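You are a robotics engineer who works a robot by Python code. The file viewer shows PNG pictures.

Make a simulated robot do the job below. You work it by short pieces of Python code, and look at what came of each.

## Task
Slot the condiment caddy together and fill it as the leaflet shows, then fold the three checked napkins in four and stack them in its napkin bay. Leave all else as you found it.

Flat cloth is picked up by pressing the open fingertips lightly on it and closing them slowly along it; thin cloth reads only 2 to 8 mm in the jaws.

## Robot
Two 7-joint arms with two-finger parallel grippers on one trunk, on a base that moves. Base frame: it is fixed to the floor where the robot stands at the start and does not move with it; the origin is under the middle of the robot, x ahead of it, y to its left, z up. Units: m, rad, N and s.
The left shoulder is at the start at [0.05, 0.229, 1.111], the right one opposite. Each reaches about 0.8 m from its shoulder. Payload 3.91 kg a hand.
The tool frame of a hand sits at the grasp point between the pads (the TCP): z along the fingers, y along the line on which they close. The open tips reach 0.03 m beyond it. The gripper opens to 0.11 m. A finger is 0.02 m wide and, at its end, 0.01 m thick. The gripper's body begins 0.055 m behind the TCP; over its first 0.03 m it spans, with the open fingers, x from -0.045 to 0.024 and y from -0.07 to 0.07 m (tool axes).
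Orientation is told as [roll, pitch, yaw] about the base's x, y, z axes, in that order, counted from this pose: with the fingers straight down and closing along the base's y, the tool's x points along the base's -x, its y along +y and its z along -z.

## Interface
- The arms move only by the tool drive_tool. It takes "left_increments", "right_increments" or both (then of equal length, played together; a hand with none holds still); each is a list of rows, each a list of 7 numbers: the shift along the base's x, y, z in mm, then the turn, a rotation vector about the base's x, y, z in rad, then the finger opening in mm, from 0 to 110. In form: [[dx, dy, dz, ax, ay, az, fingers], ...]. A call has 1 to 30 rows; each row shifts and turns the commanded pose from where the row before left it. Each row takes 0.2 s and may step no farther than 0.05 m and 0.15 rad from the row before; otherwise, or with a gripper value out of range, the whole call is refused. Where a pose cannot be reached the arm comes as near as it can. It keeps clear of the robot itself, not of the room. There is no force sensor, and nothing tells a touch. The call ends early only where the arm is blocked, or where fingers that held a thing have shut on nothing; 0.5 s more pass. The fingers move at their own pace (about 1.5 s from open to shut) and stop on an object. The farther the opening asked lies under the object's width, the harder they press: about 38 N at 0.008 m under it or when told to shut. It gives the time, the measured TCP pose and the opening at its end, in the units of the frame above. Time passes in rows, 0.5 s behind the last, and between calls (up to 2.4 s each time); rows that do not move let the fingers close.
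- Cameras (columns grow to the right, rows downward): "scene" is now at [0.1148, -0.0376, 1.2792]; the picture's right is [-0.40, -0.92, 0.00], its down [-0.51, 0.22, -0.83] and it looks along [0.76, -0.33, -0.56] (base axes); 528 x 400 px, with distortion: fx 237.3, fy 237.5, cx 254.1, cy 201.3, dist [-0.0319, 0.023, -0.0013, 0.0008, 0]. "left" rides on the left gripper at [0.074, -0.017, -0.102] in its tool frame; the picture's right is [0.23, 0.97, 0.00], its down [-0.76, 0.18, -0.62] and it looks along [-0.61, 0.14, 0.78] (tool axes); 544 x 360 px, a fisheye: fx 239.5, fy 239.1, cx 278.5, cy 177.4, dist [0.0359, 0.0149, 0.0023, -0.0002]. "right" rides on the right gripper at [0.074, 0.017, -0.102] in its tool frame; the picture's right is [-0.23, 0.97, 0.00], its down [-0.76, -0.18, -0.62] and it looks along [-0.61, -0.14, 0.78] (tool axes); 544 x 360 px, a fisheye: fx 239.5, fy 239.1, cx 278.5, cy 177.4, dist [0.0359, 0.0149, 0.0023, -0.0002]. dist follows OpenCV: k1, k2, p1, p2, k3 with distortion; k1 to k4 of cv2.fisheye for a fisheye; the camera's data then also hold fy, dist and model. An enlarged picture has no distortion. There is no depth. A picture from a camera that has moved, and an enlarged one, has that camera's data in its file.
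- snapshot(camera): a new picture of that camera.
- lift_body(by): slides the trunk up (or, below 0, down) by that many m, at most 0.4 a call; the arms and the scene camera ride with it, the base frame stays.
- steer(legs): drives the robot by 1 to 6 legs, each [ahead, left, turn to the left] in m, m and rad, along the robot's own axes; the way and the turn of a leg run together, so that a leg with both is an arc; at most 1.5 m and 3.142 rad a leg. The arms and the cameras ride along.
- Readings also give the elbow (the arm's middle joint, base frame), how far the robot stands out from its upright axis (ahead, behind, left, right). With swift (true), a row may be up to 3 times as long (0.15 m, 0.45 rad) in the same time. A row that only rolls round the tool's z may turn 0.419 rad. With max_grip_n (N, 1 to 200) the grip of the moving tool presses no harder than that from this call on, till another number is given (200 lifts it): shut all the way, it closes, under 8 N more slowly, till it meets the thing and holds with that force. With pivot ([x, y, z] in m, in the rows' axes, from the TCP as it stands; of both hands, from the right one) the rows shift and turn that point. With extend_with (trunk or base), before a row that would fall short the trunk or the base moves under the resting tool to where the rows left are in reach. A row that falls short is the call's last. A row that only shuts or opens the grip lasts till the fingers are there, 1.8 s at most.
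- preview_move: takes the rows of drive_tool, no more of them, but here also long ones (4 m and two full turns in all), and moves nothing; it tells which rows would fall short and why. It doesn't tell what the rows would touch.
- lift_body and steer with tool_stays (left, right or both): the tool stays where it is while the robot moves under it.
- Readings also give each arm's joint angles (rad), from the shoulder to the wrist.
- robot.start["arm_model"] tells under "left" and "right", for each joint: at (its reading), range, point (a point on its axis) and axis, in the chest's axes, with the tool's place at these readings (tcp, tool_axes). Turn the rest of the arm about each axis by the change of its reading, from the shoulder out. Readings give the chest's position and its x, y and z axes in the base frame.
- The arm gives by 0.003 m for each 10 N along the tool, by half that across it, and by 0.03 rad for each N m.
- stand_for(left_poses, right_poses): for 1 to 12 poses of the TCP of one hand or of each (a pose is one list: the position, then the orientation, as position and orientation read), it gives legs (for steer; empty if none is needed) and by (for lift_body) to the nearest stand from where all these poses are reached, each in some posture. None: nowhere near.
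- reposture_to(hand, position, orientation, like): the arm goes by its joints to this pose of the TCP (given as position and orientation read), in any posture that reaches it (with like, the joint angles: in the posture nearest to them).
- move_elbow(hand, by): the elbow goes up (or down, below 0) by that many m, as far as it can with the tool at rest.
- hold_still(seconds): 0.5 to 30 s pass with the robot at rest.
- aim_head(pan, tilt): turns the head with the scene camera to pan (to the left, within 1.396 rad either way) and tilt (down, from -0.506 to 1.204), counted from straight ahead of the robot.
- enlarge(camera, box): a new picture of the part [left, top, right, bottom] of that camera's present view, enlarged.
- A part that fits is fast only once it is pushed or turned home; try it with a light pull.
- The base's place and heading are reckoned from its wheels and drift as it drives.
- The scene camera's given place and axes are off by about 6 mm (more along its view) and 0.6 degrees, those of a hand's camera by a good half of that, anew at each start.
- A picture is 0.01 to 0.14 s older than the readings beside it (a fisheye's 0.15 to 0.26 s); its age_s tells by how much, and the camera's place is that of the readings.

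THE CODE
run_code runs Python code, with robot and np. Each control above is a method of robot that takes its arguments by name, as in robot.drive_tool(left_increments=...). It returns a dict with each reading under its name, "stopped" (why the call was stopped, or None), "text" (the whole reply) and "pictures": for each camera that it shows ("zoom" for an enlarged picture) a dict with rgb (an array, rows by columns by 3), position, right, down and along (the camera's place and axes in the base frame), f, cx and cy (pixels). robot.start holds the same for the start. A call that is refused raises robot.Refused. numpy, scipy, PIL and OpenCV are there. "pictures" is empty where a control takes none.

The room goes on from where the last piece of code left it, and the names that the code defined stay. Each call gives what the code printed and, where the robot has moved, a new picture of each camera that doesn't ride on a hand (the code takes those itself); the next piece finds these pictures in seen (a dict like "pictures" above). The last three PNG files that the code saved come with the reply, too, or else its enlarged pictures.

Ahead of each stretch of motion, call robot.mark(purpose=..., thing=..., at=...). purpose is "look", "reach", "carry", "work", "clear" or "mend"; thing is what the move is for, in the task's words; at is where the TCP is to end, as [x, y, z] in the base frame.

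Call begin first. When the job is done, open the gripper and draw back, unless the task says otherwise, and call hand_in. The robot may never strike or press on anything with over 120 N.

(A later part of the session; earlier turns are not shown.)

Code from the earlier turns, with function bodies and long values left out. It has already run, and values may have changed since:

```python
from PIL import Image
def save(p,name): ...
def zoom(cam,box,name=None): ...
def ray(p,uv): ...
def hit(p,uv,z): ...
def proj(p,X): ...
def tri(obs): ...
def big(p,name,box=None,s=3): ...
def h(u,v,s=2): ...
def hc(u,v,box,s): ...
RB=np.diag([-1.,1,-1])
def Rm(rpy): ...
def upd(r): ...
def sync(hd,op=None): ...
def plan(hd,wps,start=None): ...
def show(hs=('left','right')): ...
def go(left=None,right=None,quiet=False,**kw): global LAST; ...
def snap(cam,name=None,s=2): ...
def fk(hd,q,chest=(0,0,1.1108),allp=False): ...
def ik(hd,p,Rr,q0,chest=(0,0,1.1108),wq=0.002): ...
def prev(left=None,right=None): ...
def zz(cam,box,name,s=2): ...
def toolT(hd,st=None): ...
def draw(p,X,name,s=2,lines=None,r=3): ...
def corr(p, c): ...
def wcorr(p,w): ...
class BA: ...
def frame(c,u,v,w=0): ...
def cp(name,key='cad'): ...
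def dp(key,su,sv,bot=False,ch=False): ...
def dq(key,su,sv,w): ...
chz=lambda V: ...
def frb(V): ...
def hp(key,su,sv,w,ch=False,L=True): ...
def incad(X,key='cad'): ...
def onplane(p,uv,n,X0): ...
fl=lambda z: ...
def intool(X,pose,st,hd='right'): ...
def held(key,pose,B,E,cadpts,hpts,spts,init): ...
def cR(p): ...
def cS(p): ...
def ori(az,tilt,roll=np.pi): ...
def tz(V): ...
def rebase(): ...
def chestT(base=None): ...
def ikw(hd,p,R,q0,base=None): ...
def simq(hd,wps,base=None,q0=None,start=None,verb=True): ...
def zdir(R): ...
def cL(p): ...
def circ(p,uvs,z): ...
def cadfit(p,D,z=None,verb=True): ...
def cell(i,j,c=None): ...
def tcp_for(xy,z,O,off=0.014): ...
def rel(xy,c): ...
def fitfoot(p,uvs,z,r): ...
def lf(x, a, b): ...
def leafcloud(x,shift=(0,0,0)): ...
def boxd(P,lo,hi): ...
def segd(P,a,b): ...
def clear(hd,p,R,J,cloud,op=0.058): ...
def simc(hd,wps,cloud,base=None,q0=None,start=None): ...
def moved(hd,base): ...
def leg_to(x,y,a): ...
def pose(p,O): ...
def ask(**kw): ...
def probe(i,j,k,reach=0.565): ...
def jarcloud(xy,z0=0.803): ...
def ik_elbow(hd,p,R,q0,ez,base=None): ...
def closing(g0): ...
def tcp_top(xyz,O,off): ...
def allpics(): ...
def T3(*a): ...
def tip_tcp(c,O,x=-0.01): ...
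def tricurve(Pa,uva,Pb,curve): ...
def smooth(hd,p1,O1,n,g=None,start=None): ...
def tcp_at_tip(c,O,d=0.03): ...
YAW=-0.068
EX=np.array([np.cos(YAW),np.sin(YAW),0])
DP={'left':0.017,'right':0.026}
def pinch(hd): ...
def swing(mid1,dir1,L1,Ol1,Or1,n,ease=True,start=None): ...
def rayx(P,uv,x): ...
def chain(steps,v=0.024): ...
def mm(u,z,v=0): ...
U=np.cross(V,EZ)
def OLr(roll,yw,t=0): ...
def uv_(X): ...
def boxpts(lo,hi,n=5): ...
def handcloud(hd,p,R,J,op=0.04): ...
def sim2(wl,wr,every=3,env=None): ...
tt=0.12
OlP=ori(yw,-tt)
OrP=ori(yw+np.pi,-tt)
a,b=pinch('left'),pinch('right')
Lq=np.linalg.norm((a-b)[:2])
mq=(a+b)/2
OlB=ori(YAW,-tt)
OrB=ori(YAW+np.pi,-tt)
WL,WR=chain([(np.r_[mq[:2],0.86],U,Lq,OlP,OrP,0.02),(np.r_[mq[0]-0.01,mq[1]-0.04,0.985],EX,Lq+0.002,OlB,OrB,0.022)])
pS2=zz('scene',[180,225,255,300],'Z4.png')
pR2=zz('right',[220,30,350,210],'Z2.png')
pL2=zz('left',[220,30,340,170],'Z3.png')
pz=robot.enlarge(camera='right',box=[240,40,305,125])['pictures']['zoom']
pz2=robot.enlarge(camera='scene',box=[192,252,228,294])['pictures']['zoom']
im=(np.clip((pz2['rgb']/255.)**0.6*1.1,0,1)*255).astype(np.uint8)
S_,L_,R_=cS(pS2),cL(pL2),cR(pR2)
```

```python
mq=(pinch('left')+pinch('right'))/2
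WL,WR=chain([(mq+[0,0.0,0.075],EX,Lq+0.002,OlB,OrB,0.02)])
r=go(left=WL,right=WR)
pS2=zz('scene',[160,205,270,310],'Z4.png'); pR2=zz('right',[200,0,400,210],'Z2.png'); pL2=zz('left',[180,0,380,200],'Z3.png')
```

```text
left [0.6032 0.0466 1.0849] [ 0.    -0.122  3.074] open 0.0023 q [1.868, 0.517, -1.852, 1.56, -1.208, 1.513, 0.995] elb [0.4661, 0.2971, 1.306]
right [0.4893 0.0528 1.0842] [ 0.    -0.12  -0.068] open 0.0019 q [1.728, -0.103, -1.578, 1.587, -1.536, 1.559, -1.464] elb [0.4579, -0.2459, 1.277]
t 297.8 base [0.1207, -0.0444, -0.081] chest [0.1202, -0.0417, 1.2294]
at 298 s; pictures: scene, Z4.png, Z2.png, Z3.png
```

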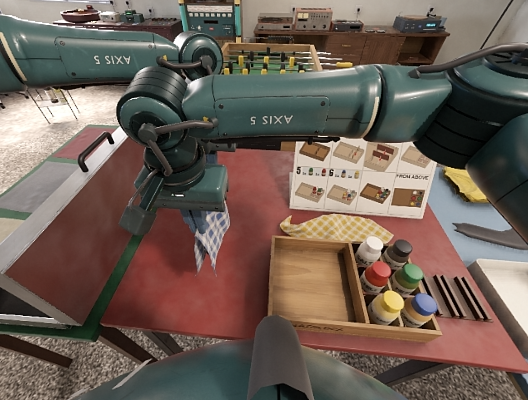

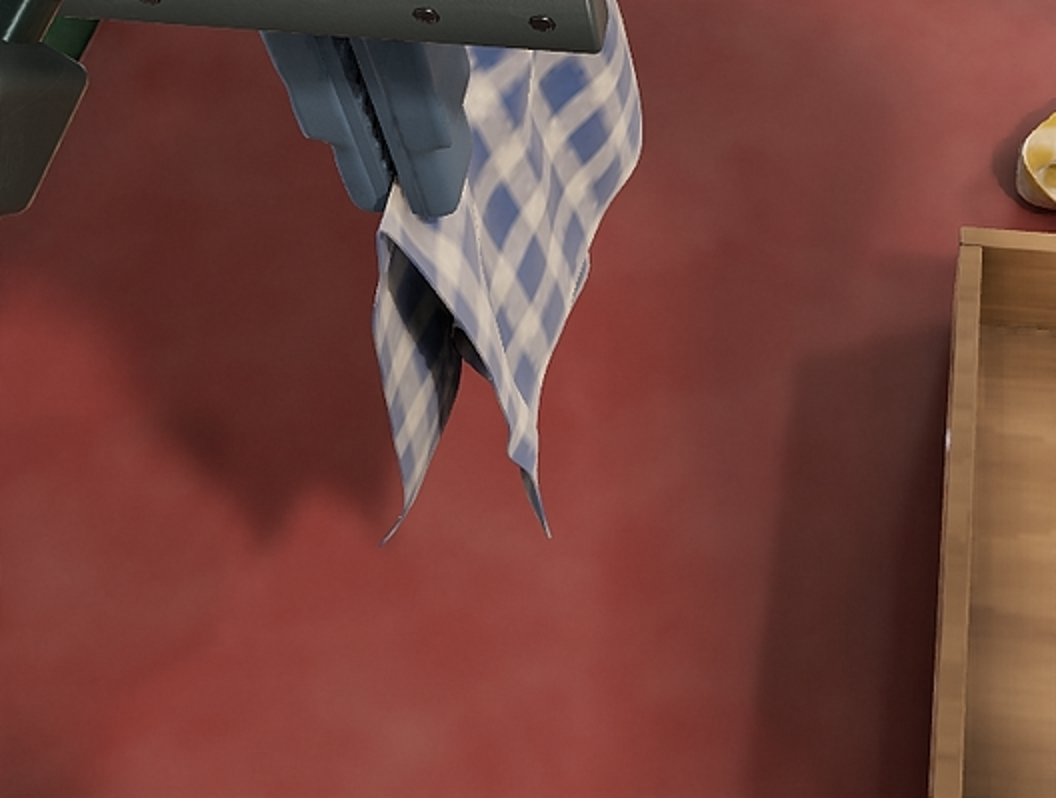

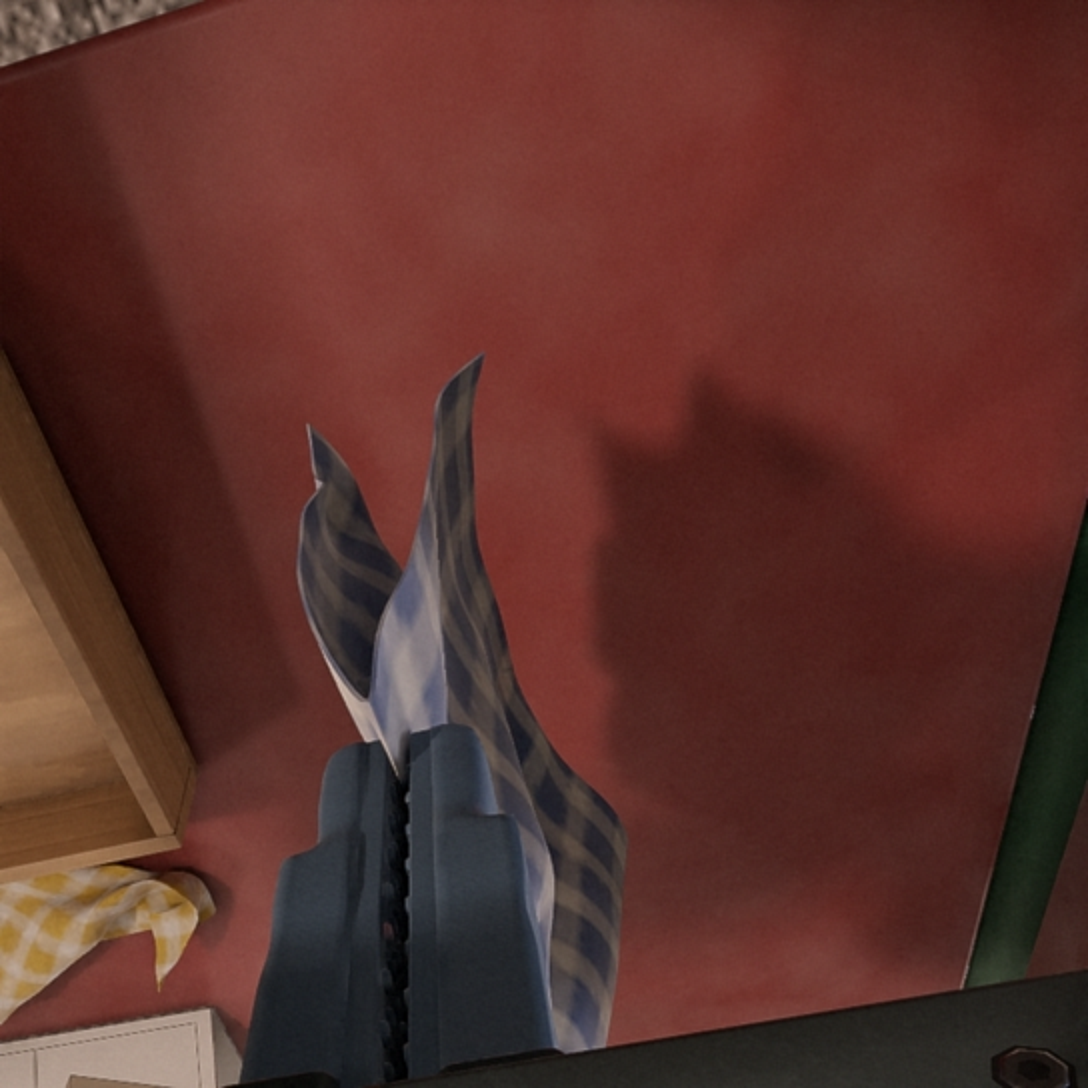

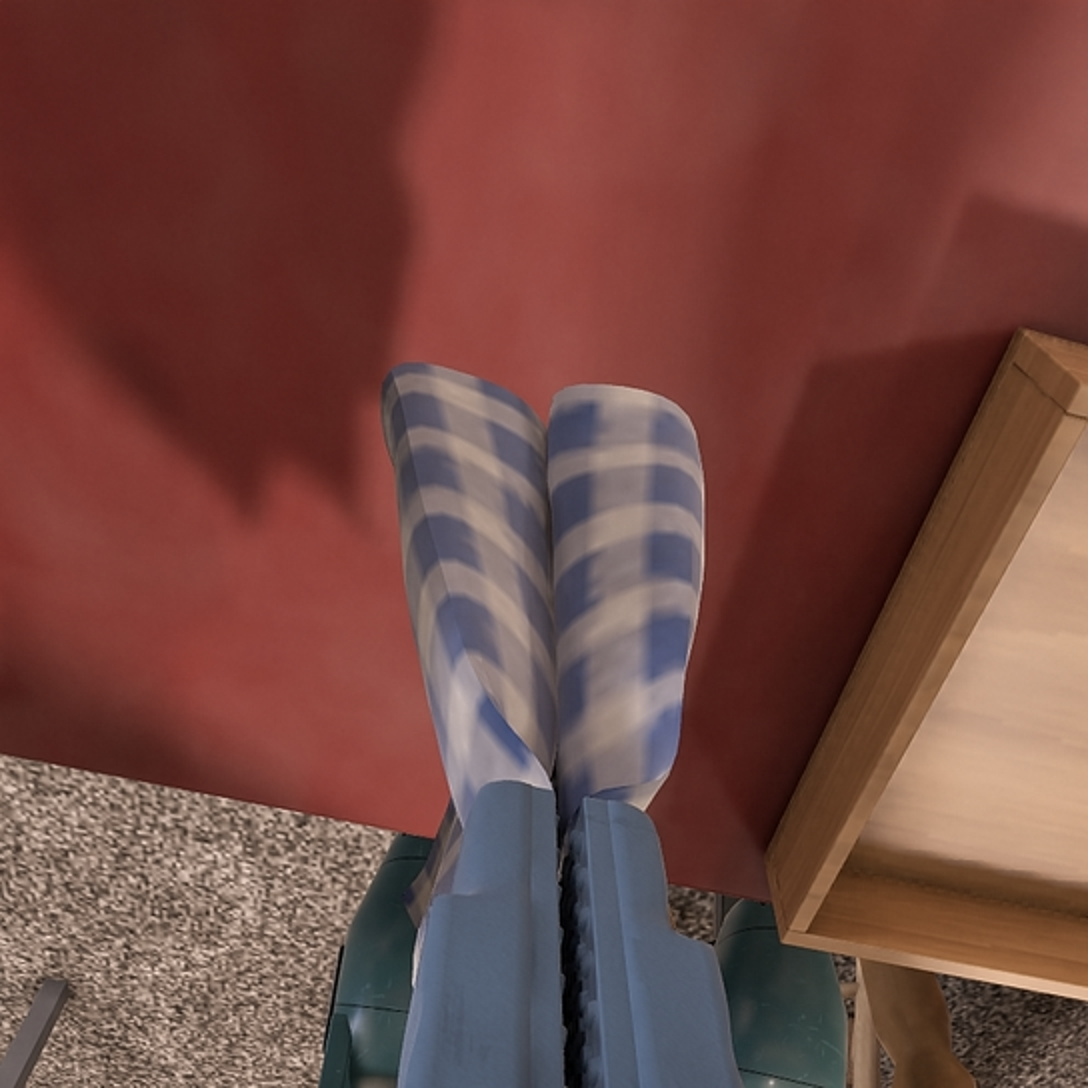

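```python
mq=(pinch('left')+pinch('right'))/2
WL,WR=chain([(np.array([0.565,0.0,1.135]),EX,Lq+0.002,OlB,OrB,0.028)])
Or2=ori(2.0,0.7); pin=np.array([0.585,-0.07,1.175]); pr2=tcp_at_tip(pin,Or2)
Ol2=ori(-1.1,1.05); pl2=np.array([0.53,0.085,1.075])
wl=WL+[dict(g=30,n=1),dict(p=[0.63,0.12,1.17],o=ori(-0.4,0.15),g=70,n=4),dict(p=[0.57,0.13,1.12],o=ori(-0.9,0.7),n=6),dict(p=pl2,o=Ol2,n=4)]
st=[WR[-1]['p'],OrB,0]
wr=WR+[dict(n=3)]+smooth('right',pr2,Or2,14,start=st)
sim2(wl,wr,2); r=prev(left=[dict(w,pn=w['n']) for w in wl],right=[dict(w,pn=w['n']) for w in wr])
print(max(np.linalg.norm(x[3:6]) for x in plan('left',wl)[0]),max(np.linalg.norm(x[3:6]) for x in plan('right',wr)[0]))
```

```text
2 L [0.613 0.021 1.123] [ 1.9  0.4 -1.8  1.5 -1.2  1.6  1. ] R [0.499 0.029 1.123] [ 1.8 -0.  -1.5  1.6 -1.5  1.6 -1.5] err 0.0 hh 0.020 fore Lenv 0.179 upper Renv 0.219 body
4 L [ 0.622 -0.004  1.161] [ 1.9  0.3 -1.8  1.3 -1.1  1.7  1. ] R [0.508 0.004 1.161] [ 1.8  0.  -1.5  1.6 -1.4  1.7 -1.6] err 0.0 hh 0.018 fore Lenv 0.191 upper Renv 0.259 body
6 L [0.624 0.027 1.163] [ 2.   0.4 -1.8  1.4 -1.2  1.6  0.9] R [0.508 0.004 1.161] [ 1.8  0.  -1.5  1.6 -1.4  1.7 -1.6] err 0.0 hh 0.018 fore Lenv 0.194 upper Renv 0.279 body
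8 L [0.628 0.089 1.168] [ 2.   0.7 -1.8  1.6 -1.3  1.6  0.7] R [0.509 0.003 1.161] [ 1.8  0.  -1.5  1.6 -1.4  1.7 -1.6] err 0.0 hh 0.022 body Lenv 0.177 fing Renv 0.279 body
10 L [0.62  0.122 1.162] [ 2.   0.9 -1.8  1.8 -1.4  1.4  0.5] R [ 0.517 -0.006  1.165] [ 1.8  0.1 -1.4  1.6 -1.4  1.7 -1.5] err 0.0 hh 0.015 body Lenv 0.149 fing Renv 0.285 body
12 L [0.6   0.125 1.145] [ 2.   1.  -1.7  2.  -1.5  1.2  0.4] R [ 0.532 -0.022  1.171] [ 1.8  0.1 -1.4  1.5 -1.3  1.7 -1.5] err 0.0 hh 0.019 body Lenv 0.135 body Renv 0.289 fing
14 L [0.58  0.128 1.128] [ 1.9  1.2 -1.7  2.2 -1.5  1.   0.2] R [ 0.551 -0.042  1.179] [ 1.7  0.2 -1.4  1.4 -1.2  1.7 -1.3] err 0.0 hh 0.063 body Lenv 0.119 body Renv 0.292 fing
16 L [0.56  0.119 1.109] [ 1.8  1.3 -1.8  2.3 -1.6  0.8  0.1] R [ 0.569 -0.062  1.187] [ 1.7  0.3 -1.3  1.4 -1.1  1.6 -1.2] err 0.0 hh 0.111 cam Lenv 0.114 body Renv 0.294 upper
18 L [0.54  0.096 1.086] [ 1.7  1.4 -1.8  2.3 -1.6  0.5 -0.1] R [ 0.584 -0.078  1.194] [ 1.6  0.3 -1.3  1.3 -1.   1.6 -1.1] err 0.0 hh 0.138 fing Lenv 0.105 fore Renv 0.285 upper
20 L [0.53  0.085 1.075] [ 1.6  1.4 -1.9  2.3 -1.6  0.3 -0.2] R [ 0.592 -0.086  1.197] [ 1.6  0.4 -1.3  1.3 -1.   1.6 -1.1] err 0.0 hh 0.161 fing Lenv 0.083 wrist Renv 0.281 upper
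21 L [0.53  0.085 1.075] [ 1.6  1.4 -1.9  2.3 -1.6  0.3 -0.2] R [ 0.593 -0.088  1.198] [ 1.6  0.4 -1.3  1.3 -1.   1.6 -1.1] err 0.0 hh 0.166 fing Lenv 0.083 wrist Renv 0.280 upper
every row is in reach
0.12316879672358753 0.14753870564416297
at 298 s; pictures: scene
```

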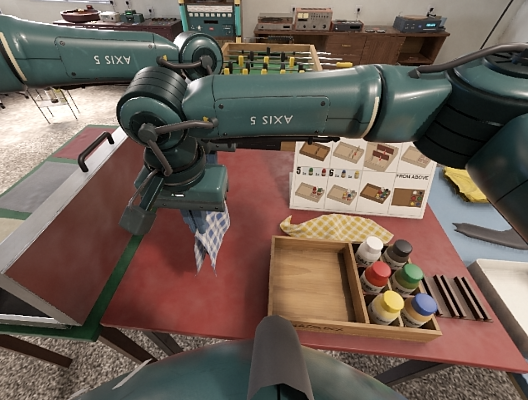

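```python
wr=WR+[dict(n=5)]+smooth('right',pr2,Or2,14,start=st)
robot.mark(purpose='mend',thing='blue checked napkin (inner layer slipped; regrip by both corners)',at=[float(x) for x in pl2])
r=go(left=wl,right=wr)
r=robot.hold_still(seconds=3); upd(r)
pS2=zz('scene',[180,90,340,260],'Z4.png'); pR2=snap('right','Z2.png'); pL2=snap('left','Z3.png')
```

```text
left [0.5296 0.087  1.0745] [0.    1.051 2.04 ] open 0.0703 q [1.564, 1.388, -1.801, 2.327, -1.564, 0.354, -0.197] elb [0.2872, 0.4771, 1.2231]
right [ 0.5941 -0.0882  1.1969] [-0.005  0.698 -1.145] open 0.0019 q [1.616, 0.382, -1.264, 1.288, -0.984, 1.581, -1.063] elb [0.4371, -0.3951, 1.248]
t 304.0 base [0.1207, -0.0444, -0.081] chest [0.12, -0.0418, 1.2285]
at 307 s; pictures: scene, Z4.png, Z2.png, Z3.png
```

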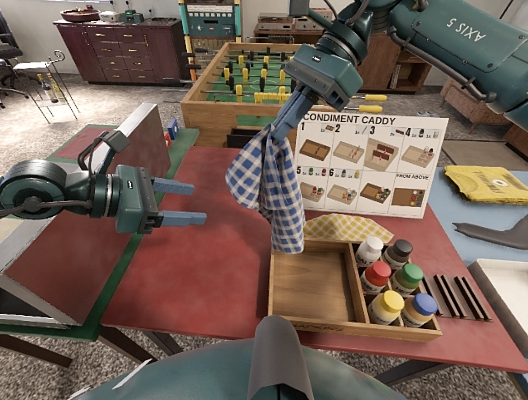

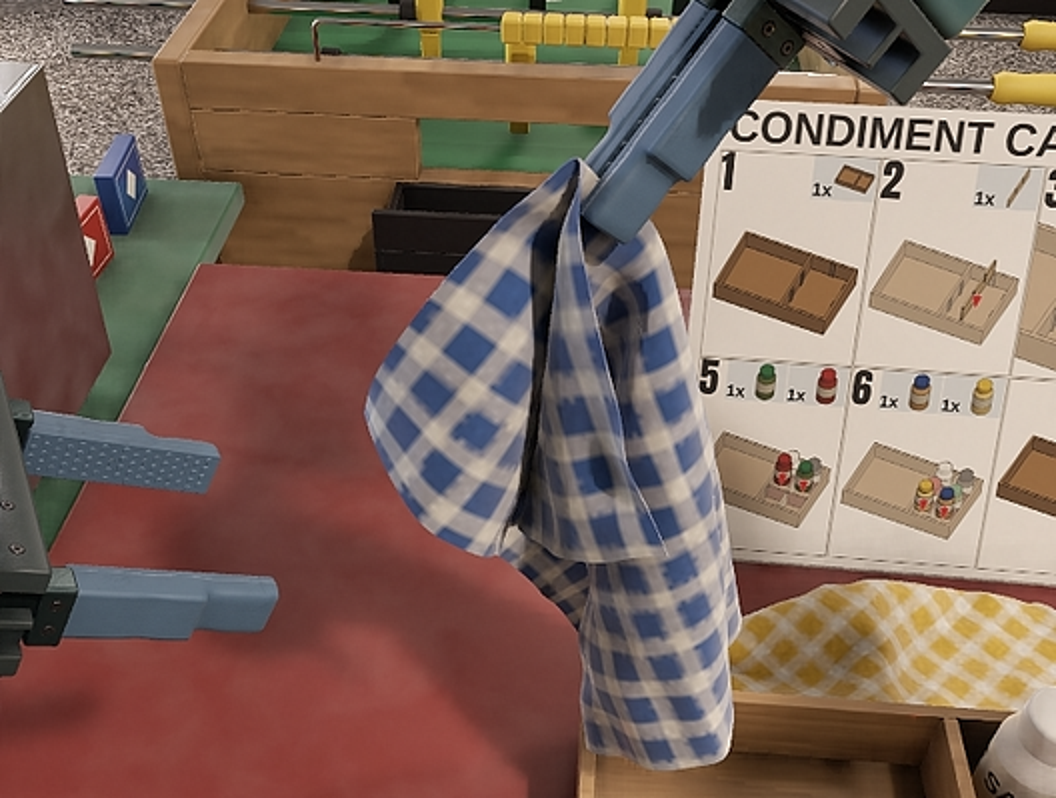

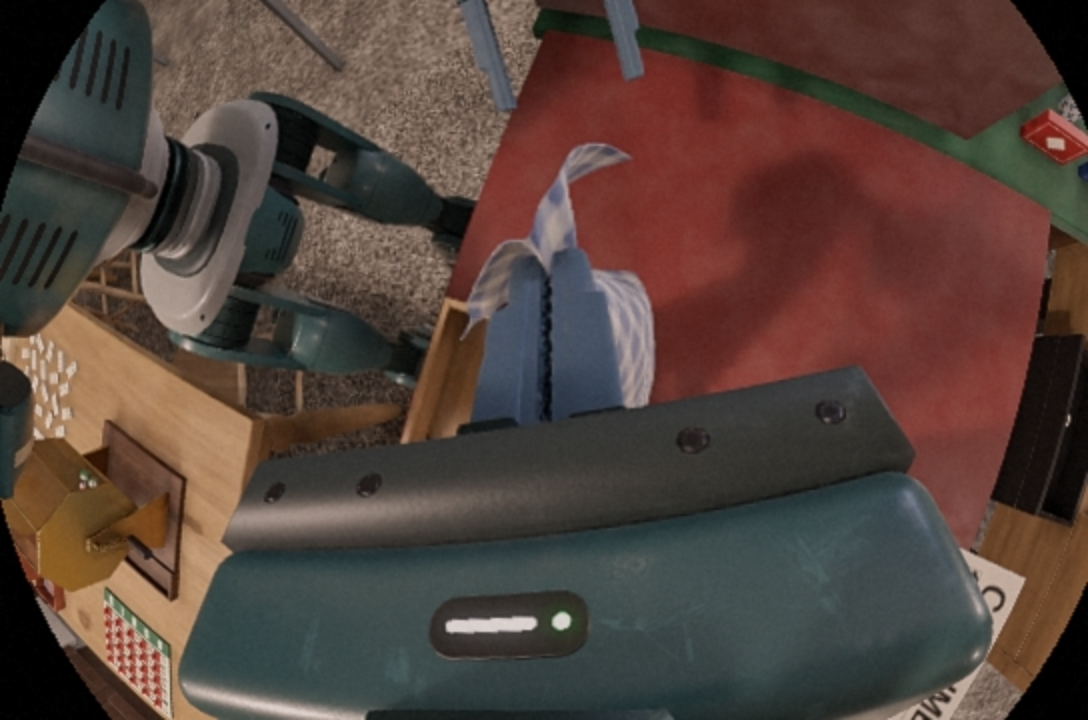

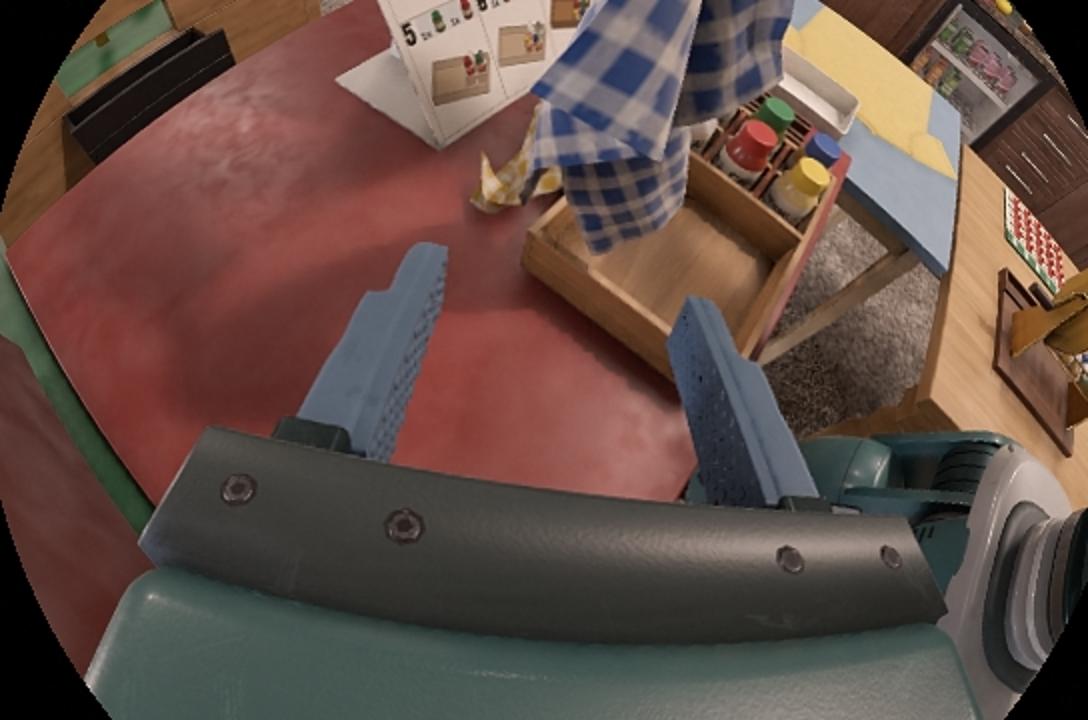

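```python
pS2=zz('scene',[210,110,320,220],'Z4.png'); pR2=zz('right',[210,50,350,190],'Z2.png'); pL2=zz('left',[250,0,410,130],'Z3.png')
```

```text
at 307 s; pictures: Z4.png, Z2.png, Z3.png
```

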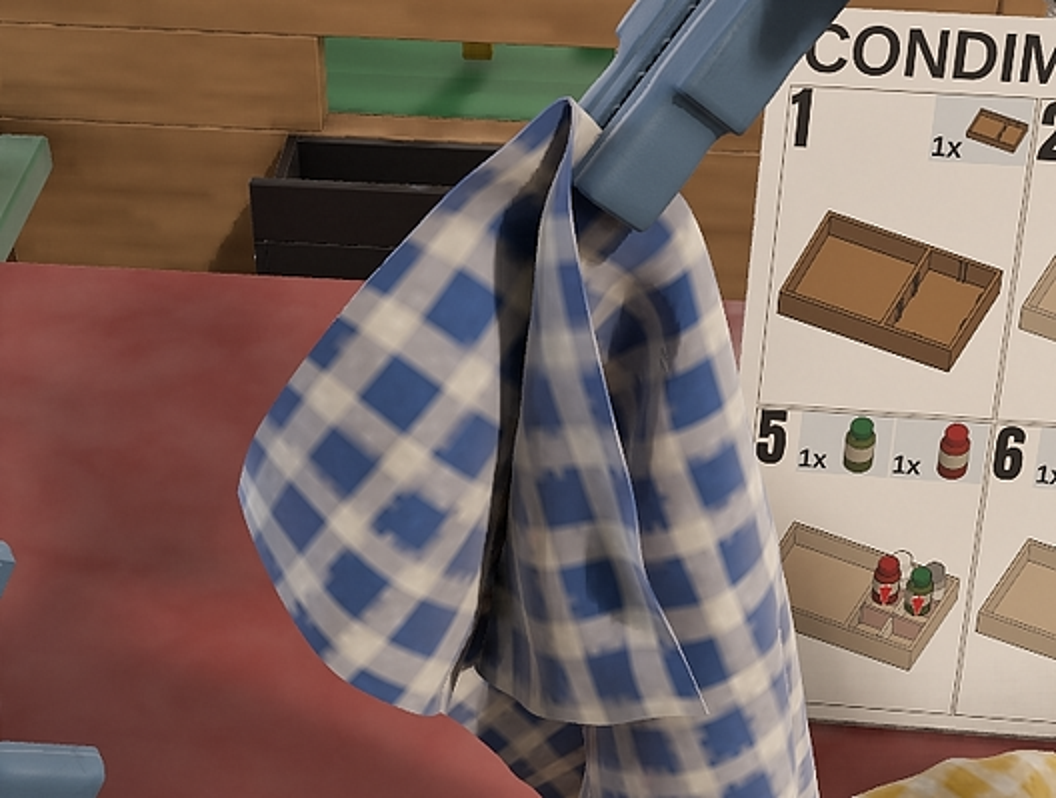

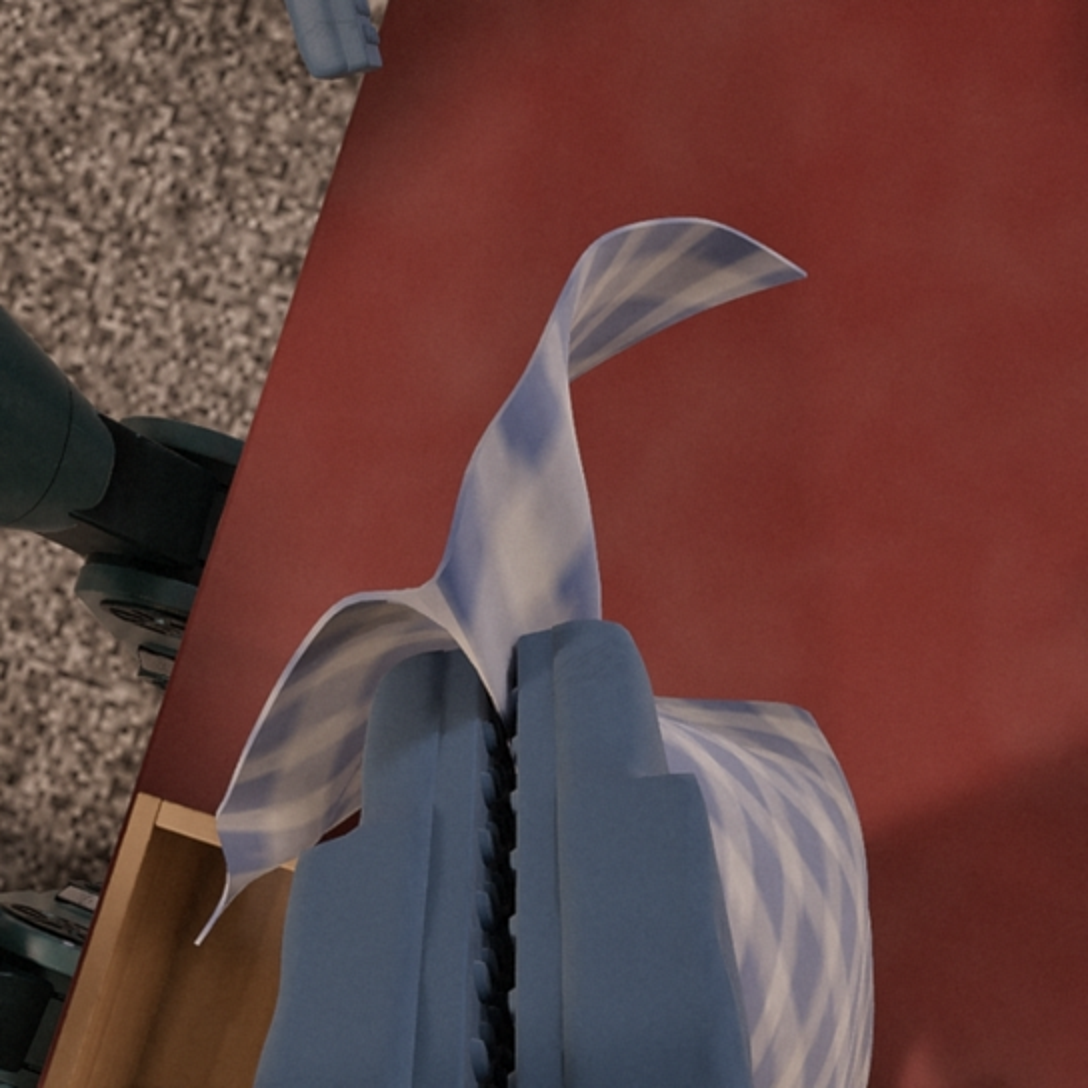

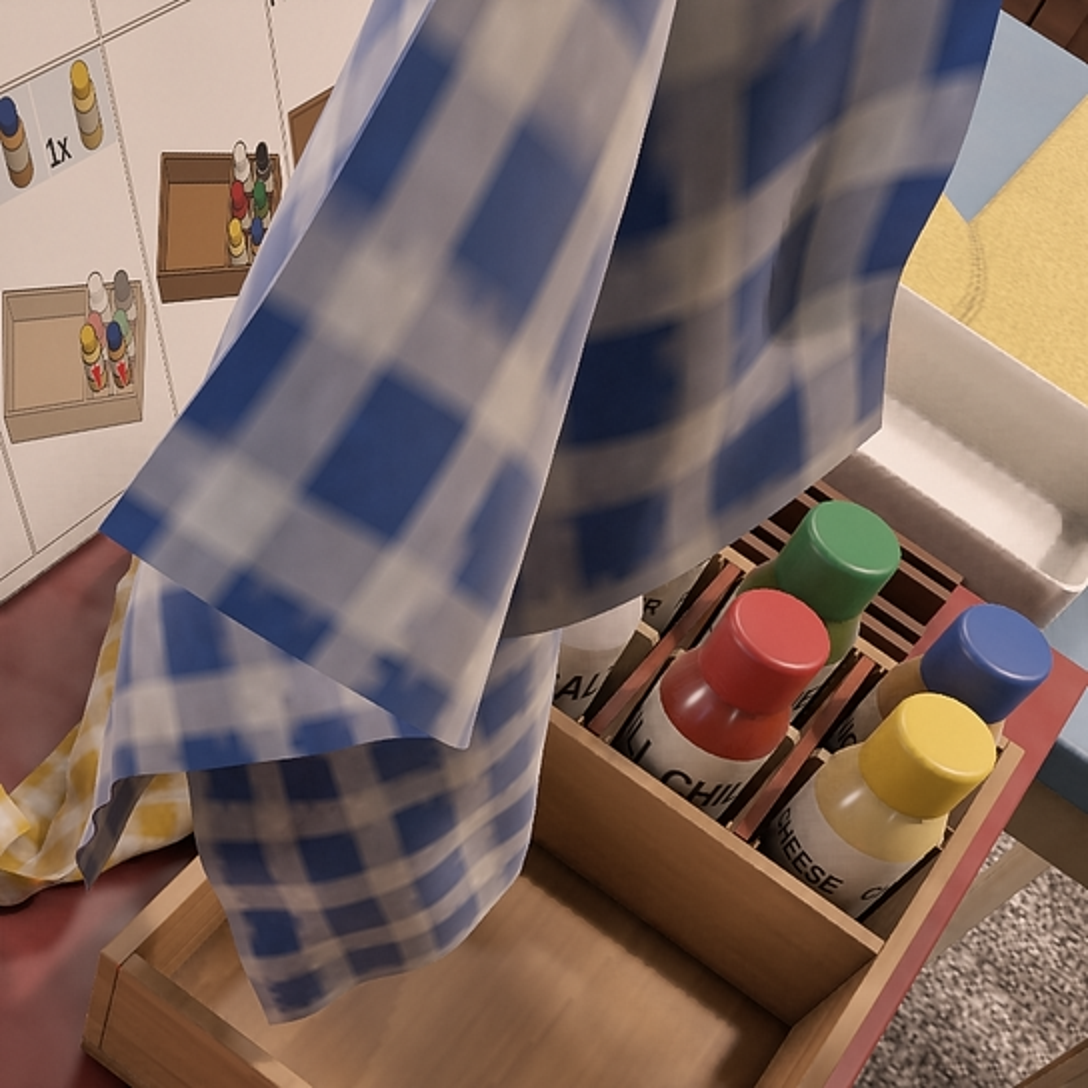

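```python
S_,L_,R_=cS(pS2),cL(pL2),cR(pR2)
print('apex',T3((S_,(567,98)),(R_,(432,582))))
print('c1',T3((S_,(238,490)),(R_,(806,274)),(L_,(100,530))))
print('c2',T3((S_,(707,712)),(R_,(197,944)),(L_,(882,428))))
e1=[(432,582),(452,530),(470,465),(520,380),(560,295),(590,245),(650,221),(710,220),(760,243),(806,274)]
e2=[(432,582),(400,590),(345,598),(300,650),(250,740),(217,815),(226,880),(197,944)]
for uv in [(520,135),(470,175),(410,235),(350,305),(290,380),(255,440)]: print('e1',tricurve(S_,uv,R_,e1)[:2])
for uv in [(571,170),(578,255),(600,360),(625,470),(642,570),(675,640)]: print('e2',tricurve(S_,uv,R_,e2)[:2])
print('valley',T3((S_,(440,715)),(L_,(465,747))), T3((S_,(480,672)),(L_,(505,637))))
print(pinch('right'))
```

```text
apex (array([ 0.5792, -0.0637,  1.1966]), [0.0014, 0.0014])
c1 (array([0.5901, 0.0159, 1.0798]), [0.0004, 0.0003, 0.0003])
c2 (array([ 0.5214, -0.1027,  1.0716]), [0.0015, 0.0013, 0.0014])
e1 (array([ 0.5777, -0.0554,  1.1885]), [0.0, 0.0])
e1 (array([ 0.5763, -0.0449,  1.1797]), [0.0001, 0.0001])
e1 (array([ 0.575 , -0.0316,  1.1655]), [0.0, 0.0])
e1 (array([ 0.5726, -0.0178,  1.1486]), [0.0001, 0.0001])
e1 (array([ 0.573 , -0.0027,  1.1273]), [0.0, 0.0])
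e1 (array([0.5734, 0.0071, 1.1089]), [0.0, 0.0])
e2 (array([ 0.5677, -0.0662,  1.186 ]), [0.0, 0.0])
e2 (array([ 0.5605, -0.0682,  1.17  ]), [0.0001, 0.0001])
e2 (array([ 0.5511, -0.0738,  1.1496]), [0.0001, 0.0001])
e2 (array([ 0.5413, -0.0804,  1.1269]), [0.0001, 0.0001])
e2 (array([ 0.5339, -0.0858,  1.1036]), [0.0, 0.0])
e2 (array([ 0.5288, -0.0945,  1.0862]), [0.0001, 0.0001])
valley (array([ 0.5482, -0.0384,  1.0372]), [0.0008, 0.0008]) (array([ 0.5522, -0.0488,  1.0496]), [0.0008, 0.0008])
[ 0.5861 -0.0723  1.1781]
at 307 s; pictures: none, as the robot has not moved
```

```python
c1=np.array([0.5901,0.0159,1.0798]); Ol3=ori(-2.15,1.0); M=Ol3.as_matrix()@RB
pg=c1+0.014*M[:,0]-0.002*M[:,2]; print(pg,M.T)
wl=[dict(p=[0.585,0.095,1.11],o=ori(-1.65,1.02),g=38),dict(p=pg-0.06*M[:,2],o=Ol3)]
sim2(wl+[dict(p=pg)],[dict(n=1)],2); r=prev(left=wl+[dict(p=pg)])
robot.mark(purpose='reach',thing='blue checked napkin (corner)',at=[float(x) for x in pg])
r=go(left=wl)
pS2=zz('scene',[190,120,300,220],'Z4.png'); pL2=zz('left',[190,20,370,200],'Z3.png')
```

```text
[0.5869 0.011  1.0927] [[-0.2957 -0.4522  0.8415]
 [-0.8369  0.5474 -0.    ]
 [-0.4606 -0.7042 -0.5403]]
2 L [0.552 0.089 1.089] [ 1.5  1.3 -1.6  2.1 -1.   0.6 -0.8] R [ 0.593 -0.088  1.198] [ 1.6  0.4 -1.3  1.3 -1.   1.6 -1.1] err 0.0 hh 0.155 fing Lenv 0.085 wrist Renv 0.278 upper
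4 L [0.574 0.093 1.103] [ 1.5  1.2 -1.5  1.9 -0.7  0.9 -1.1] R [ 0.593 -0.088  1.198] [ 1.6  0.4 -1.3  1.3 -1.   1.6 -1.1] err 0.0 hh 0.146 fing Lenv 0.075 wrist Renv 0.278 upper
6 L [0.592 0.085 1.114] [ 1.5  1.  -1.5  1.7 -0.7  1.1 -1.3] R [ 0.593 -0.088  1.198] [ 1.6  0.4 -1.3  1.3 -1.   1.6 -1.1] err 0.0 hh 0.130 fing Lenv 0.071 wrist Renv 0.278 upper
8 L [0.607 0.064 1.121] [ 1.5  0.8 -1.5  1.4 -0.6  1.4 -1.4] R [ 0.593 -0.088  1.198] [ 1.6  0.4 -1.3  1.3 -1.   1.6 -1.1] err 0.0 hh 0.106 fing Lenv 0.082 fore Renv 0.278 upper
10 L [0.601 0.032 1.109] [ 1.5  0.7 -1.5  1.4 -0.6  1.5 -1.5] R [ 0.593 -0.088  1.198] [ 1.6  0.4 -1.3  1.3 -1.   1.6 -1.1] err 0.0 hh 0.088 fing Lenv 0.089 fore Renv 0.278 upper
11 L [0.587 0.011 1.093] [ 1.5  0.7 -1.5  1.4 -0.7  1.4 -1.5] R [ 0.593 -0.088  1.198] [ 1.6  0.4 -1.3  1.3 -1.   1.6 -1.1] err 0.0 hh 0.087 cam Lenv 0.088 upper Renv 0.278 upper
every row is in reach
left [0.614  0.0547 1.125 ] [0.005 1.002 0.995] open 0.0383 q [1.543, 0.716, -1.529, 1.278, -0.597, 1.531, -1.522] elb [0.4491, 0.351, 1.2229]
t 309.3 base [0.1207, -0.0444, -0.081] chest [0.12, -0.0417, 1.229]
at 310 s; pictures: scene, Z4.png, Z3.png
```

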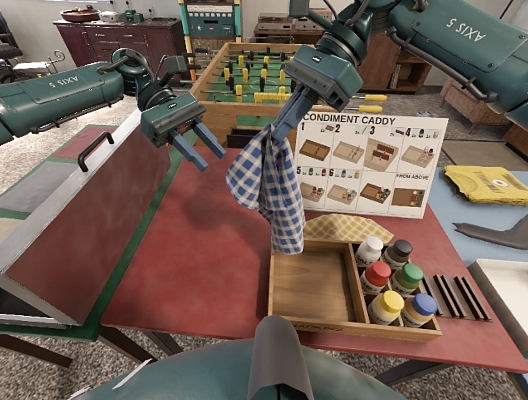

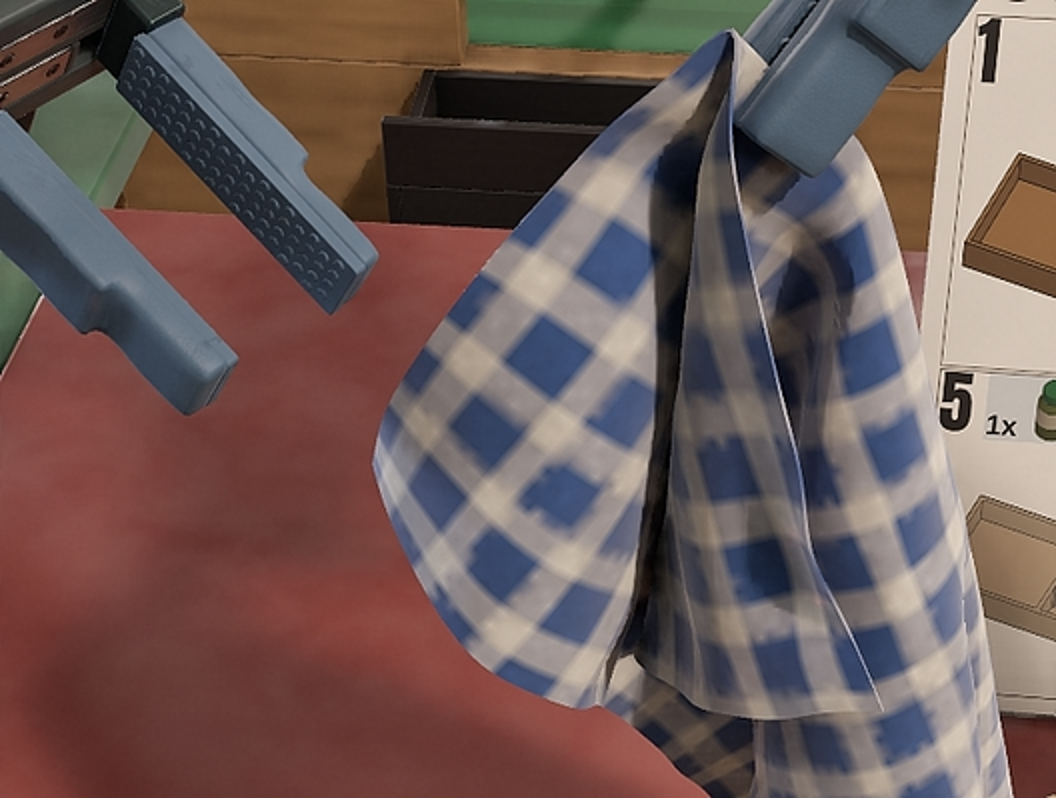

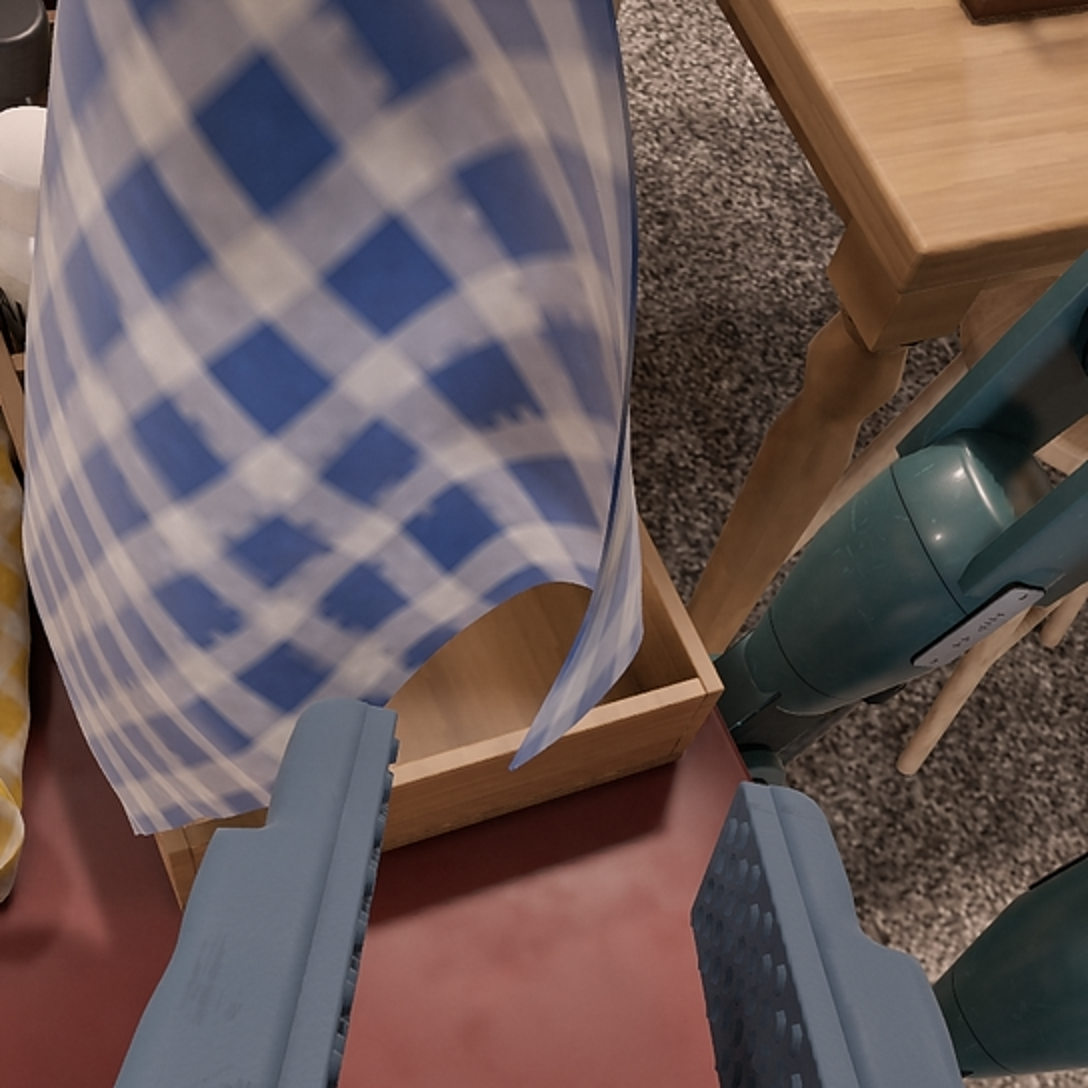

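```python
print(T3((cS(pS2),(373,462)),(cL(pL2),(511,770))))
pg2=pg+0.004*M[:,1]
r=go(left=[dict(p=pg2,n=3),dict(g=18,n=1),dict(g=0,n=1)])
pS2=zz('scene',[190,120,300,220],'Z4.png'); pL2=zz('left',[190,20,370,200],'Z3.png')
```

```text
(array([0.5892, 0.0145, 1.0796]), [0.0003, 0.0003])
left [0.5834 0.0146 1.0921] [0.004 1.002 0.998] open 0.0018 q [1.48, 0.714, -1.539, 1.44, -0.641, 1.361, -1.477] elb [0.448, 0.351, 1.207]
t 312.0 base [0.1207, -0.0444, -0.081] chest [0.12, -0.0418, 1.229]
at 312 s; pictures: scene, Z4.png, Z3.png
```

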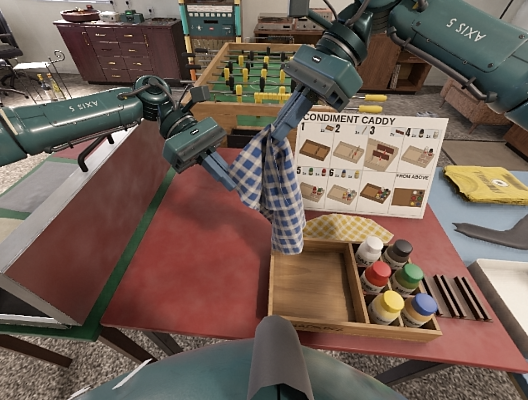

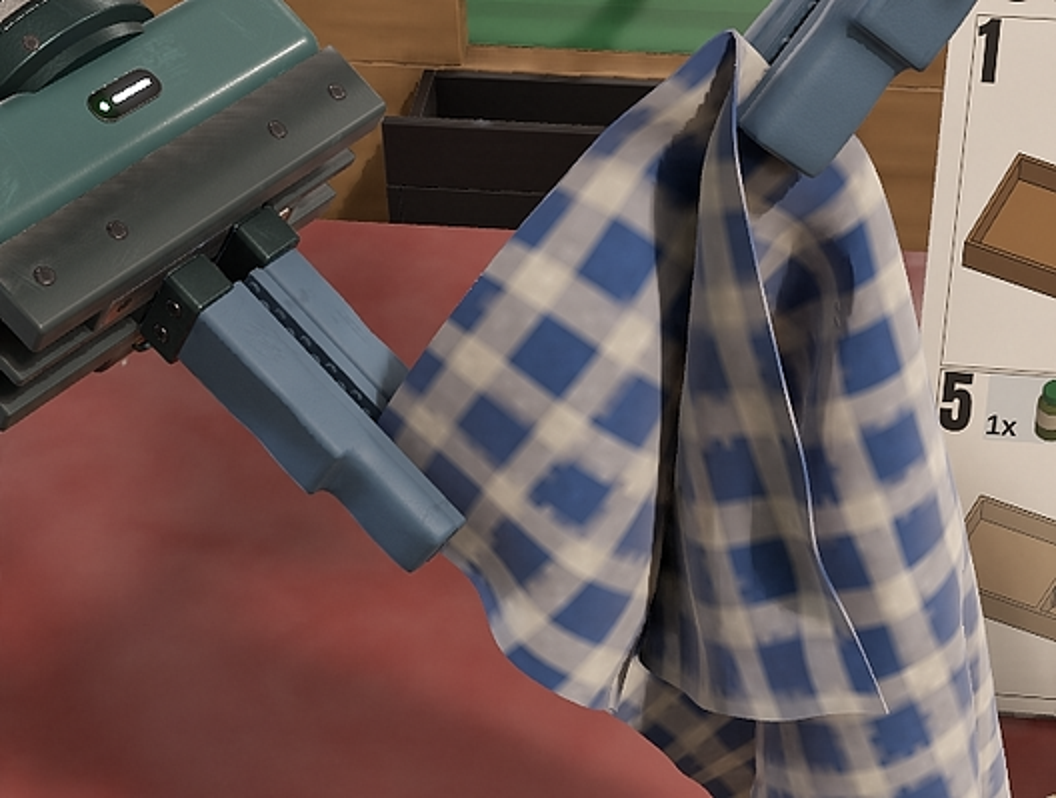

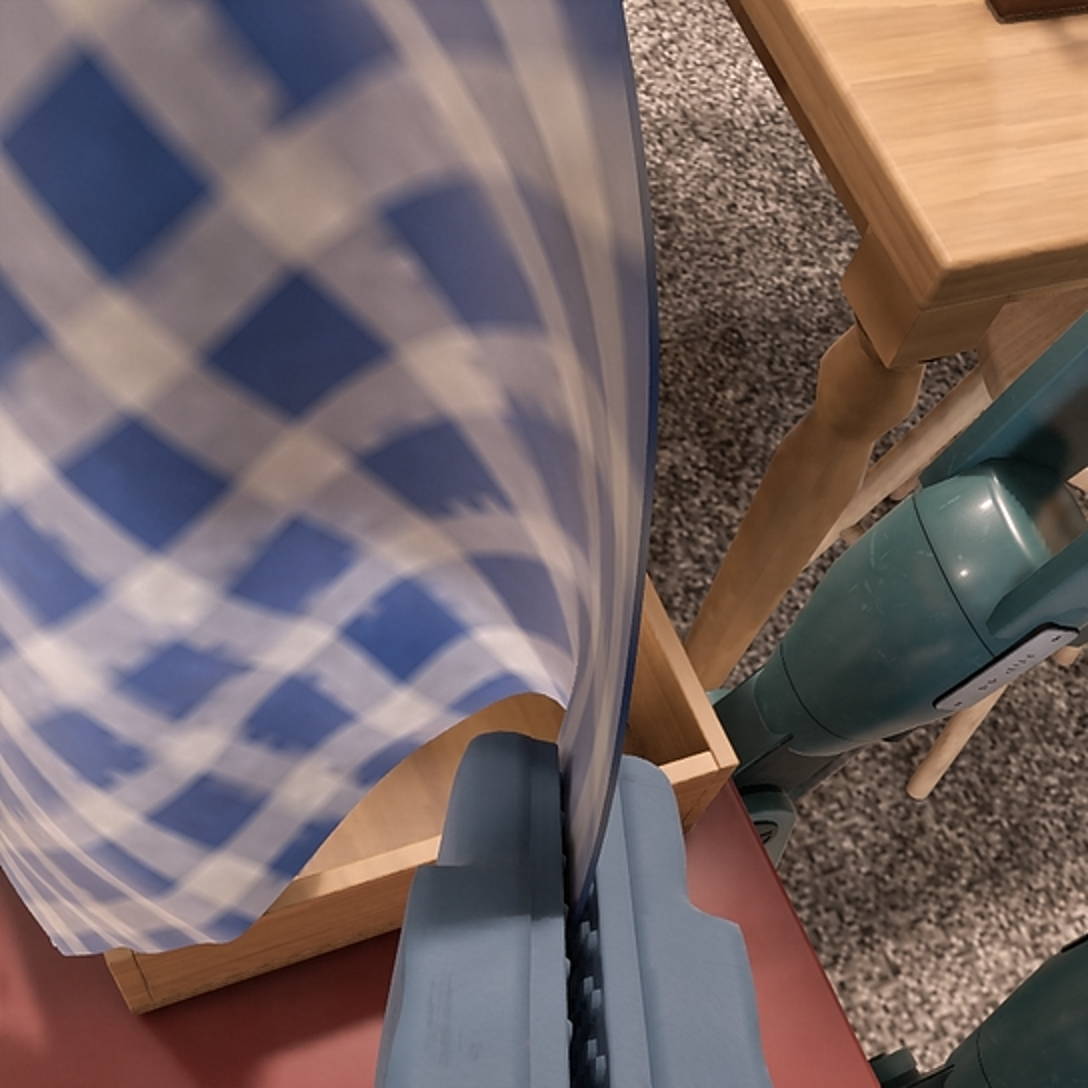

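```python
DP['left']=0.017
Ol4=ori(-2.15,0.1); pl4=tcp_at_tip([0.63,0.05,1.25],Ol4,0.017)
Or4=ori(1.0,1.08); pr4=np.array([0.52,-0.125,1.05])
wl=[dict(p=tcp_at_tip([0.60,0.05,1.195],ori(-2.15,0.9),0.017),o=ori(-2.15,0.9),n=5),dict(n=1)]
st=[wl[0]['p'],wl[0]['o'],0]; wl+=[dict(n=1)]+smooth('left',pl4,Ol4,12,start=st)
wr=[dict(n=5),dict(g=30,n=1),dict(p=[0.585,-0.15,1.19],o=ori(1.75,0.8),g=40,n=3),dict(p=pr4,o=Or4,n=8)]
sim2(wl,wr,2); r=prev(left=[dict(w,pn=w['n']) for w in wl],right=[dict(w,pn=w['n']) for w in wr])
print(max(np.linalg.norm(x[3:6]) for x in plan('left',wl)[0]),max(np.linalg.norm(x[3:6]) for x in plan('right',wr)[0]))
```

```text
2 L [0.593 0.032 1.138] [ 1.6  0.7 -1.5  1.4 -0.6  1.5 -1.4] R [ 0.593 -0.088  1.198] [ 1.6  0.4 -1.3  1.3 -1.   1.6 -1.1] err 0.0 hh 0.075 fing Lenv 0.102 fore Renv 0.279 upper
4 L [0.603 0.052 1.183] [ 1.7  0.7 -1.5  1.3 -0.6  1.6 -1.4] R [ 0.593 -0.088  1.198] [ 1.6  0.4 -1.3  1.3 -1.   1.6 -1.1] err 0.0 hh 0.070 fing Lenv 0.125 upper Renv 0.279 upper
6 L [0.607 0.061 1.206] [ 1.7  0.7 -1.5  1.3 -0.6  1.6 -1.4] R [ 0.593 -0.088  1.198] [ 1.6  0.4 -1.3  1.3 -1.   1.6 -1.1] err 0.0 hh 0.078 fing Lenv 0.142 upper Renv 0.279 upper
8 L [0.608 0.061 1.207] [ 1.7  0.7 -1.5  1.3 -0.6  1.6 -1.4] R [ 0.588 -0.129  1.193] [ 1.6  0.6 -1.2  1.5 -1.   1.5 -1. ] err 0.0 hh 0.098 fing Lenv 0.142 upper Renv 0.269 upper
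10 L [0.611 0.06  1.215] [ 1.8  0.7 -1.5  1.3 -0.7  1.6 -1.3] R [ 0.577 -0.147  1.172] [ 1.5  0.7 -1.2  1.7 -1.   1.3 -0.8] err 0.0 hh 0.143 fing Lenv 0.147 upper Renv 0.262 upper
12 L [0.616 0.058 1.228] [ 1.9  0.6 -1.6  1.3 -0.8  1.7 -1.3] R [ 0.561 -0.141  1.138] [ 1.4  0.9 -1.3  1.9 -1.1  1.  -0.7] err 0.0 hh 0.153 fing Lenv 0.162 upper Renv 0.245 box
14 L [0.622 0.055 1.244] [ 2.   0.6 -1.6  1.3 -0.9  1.7 -1.3] R [ 0.544 -0.134  1.102] [ 1.3  0.9 -1.3  2.1 -1.4  0.7 -0.4] err 0.0 hh 0.177 fing Lenv 0.179 upper Renv 0.210 box
16 L [0.627 0.053 1.258] [ 2.   0.5 -1.6  1.3 -1.   1.8 -1.2] R [ 0.528 -0.128  1.067] [ 1.2  1.  -1.4  2.2 -1.9  0.6  0.1] err 0.0 hh 0.202 cam Lenv 0.195 upper Renv 0.176 box
18 L [0.631 0.052 1.266] [ 2.1  0.5 -1.7  1.2 -1.1  1.8 -1.2] R [ 0.52  -0.125  1.05 ] [ 1.   1.  -1.3  2.3 -2.2  0.6  0.3] err 0.0 hh 0.227 cam Lenv 0.206 upper Renv 0.162 box
19 L [0.631 0.051 1.267] [ 2.1  0.5 -1.7  1.2 -1.1  1.8 -1.2] R [ 0.52  -0.125  1.05 ] [ 1.   1.  -1.3  2.3 -2.2  0.6  0.3] err 0.0 hh 0.226 cam Lenv 0.209 upper Renv 0.162 box
every row is in reach
0.10352761804100838 0.09977986725017729
at 312 s; pictures: scene
```

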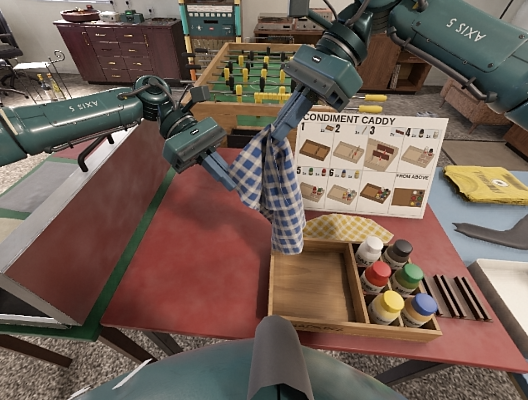

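```python
robot.mark(purpose='mend',thing='blue checked napkin (hang it from one corner, reach for the next)',at=[float(x) for x in pr4])
r=go(left=wl,right=wr)
r=robot.hold_still(seconds=6); upd(r)
pS2=zz('scene',[130,60,330,260],'Z4.png'); pR2=snap('right','Z2.png'); pL2=snap('left','Z3.png')
```

```text
left [0.6312 0.052  1.267 ] [0.    0.099 0.993] open 0.0018 q [2.094, 0.452, -1.684, 1.236, -1.063, 1.801, -1.232] elb [0.447, 0.2801, 1.37]
right [ 0.5204 -0.1256  1.0494] [-0.009  1.082 -2.154] open 0.0398 q [1.11, 1.002, -1.408, 2.278, -2.243, 0.504, 0.389] elb [0.2981, -0.537, 1.1502]
t 316.6 base [0.1207, -0.0444, -0.081] chest [0.1199, -0.0419, 1.2287]
at 323 s; pictures: scene, Z4.png, Z2.png, Z3.png
```

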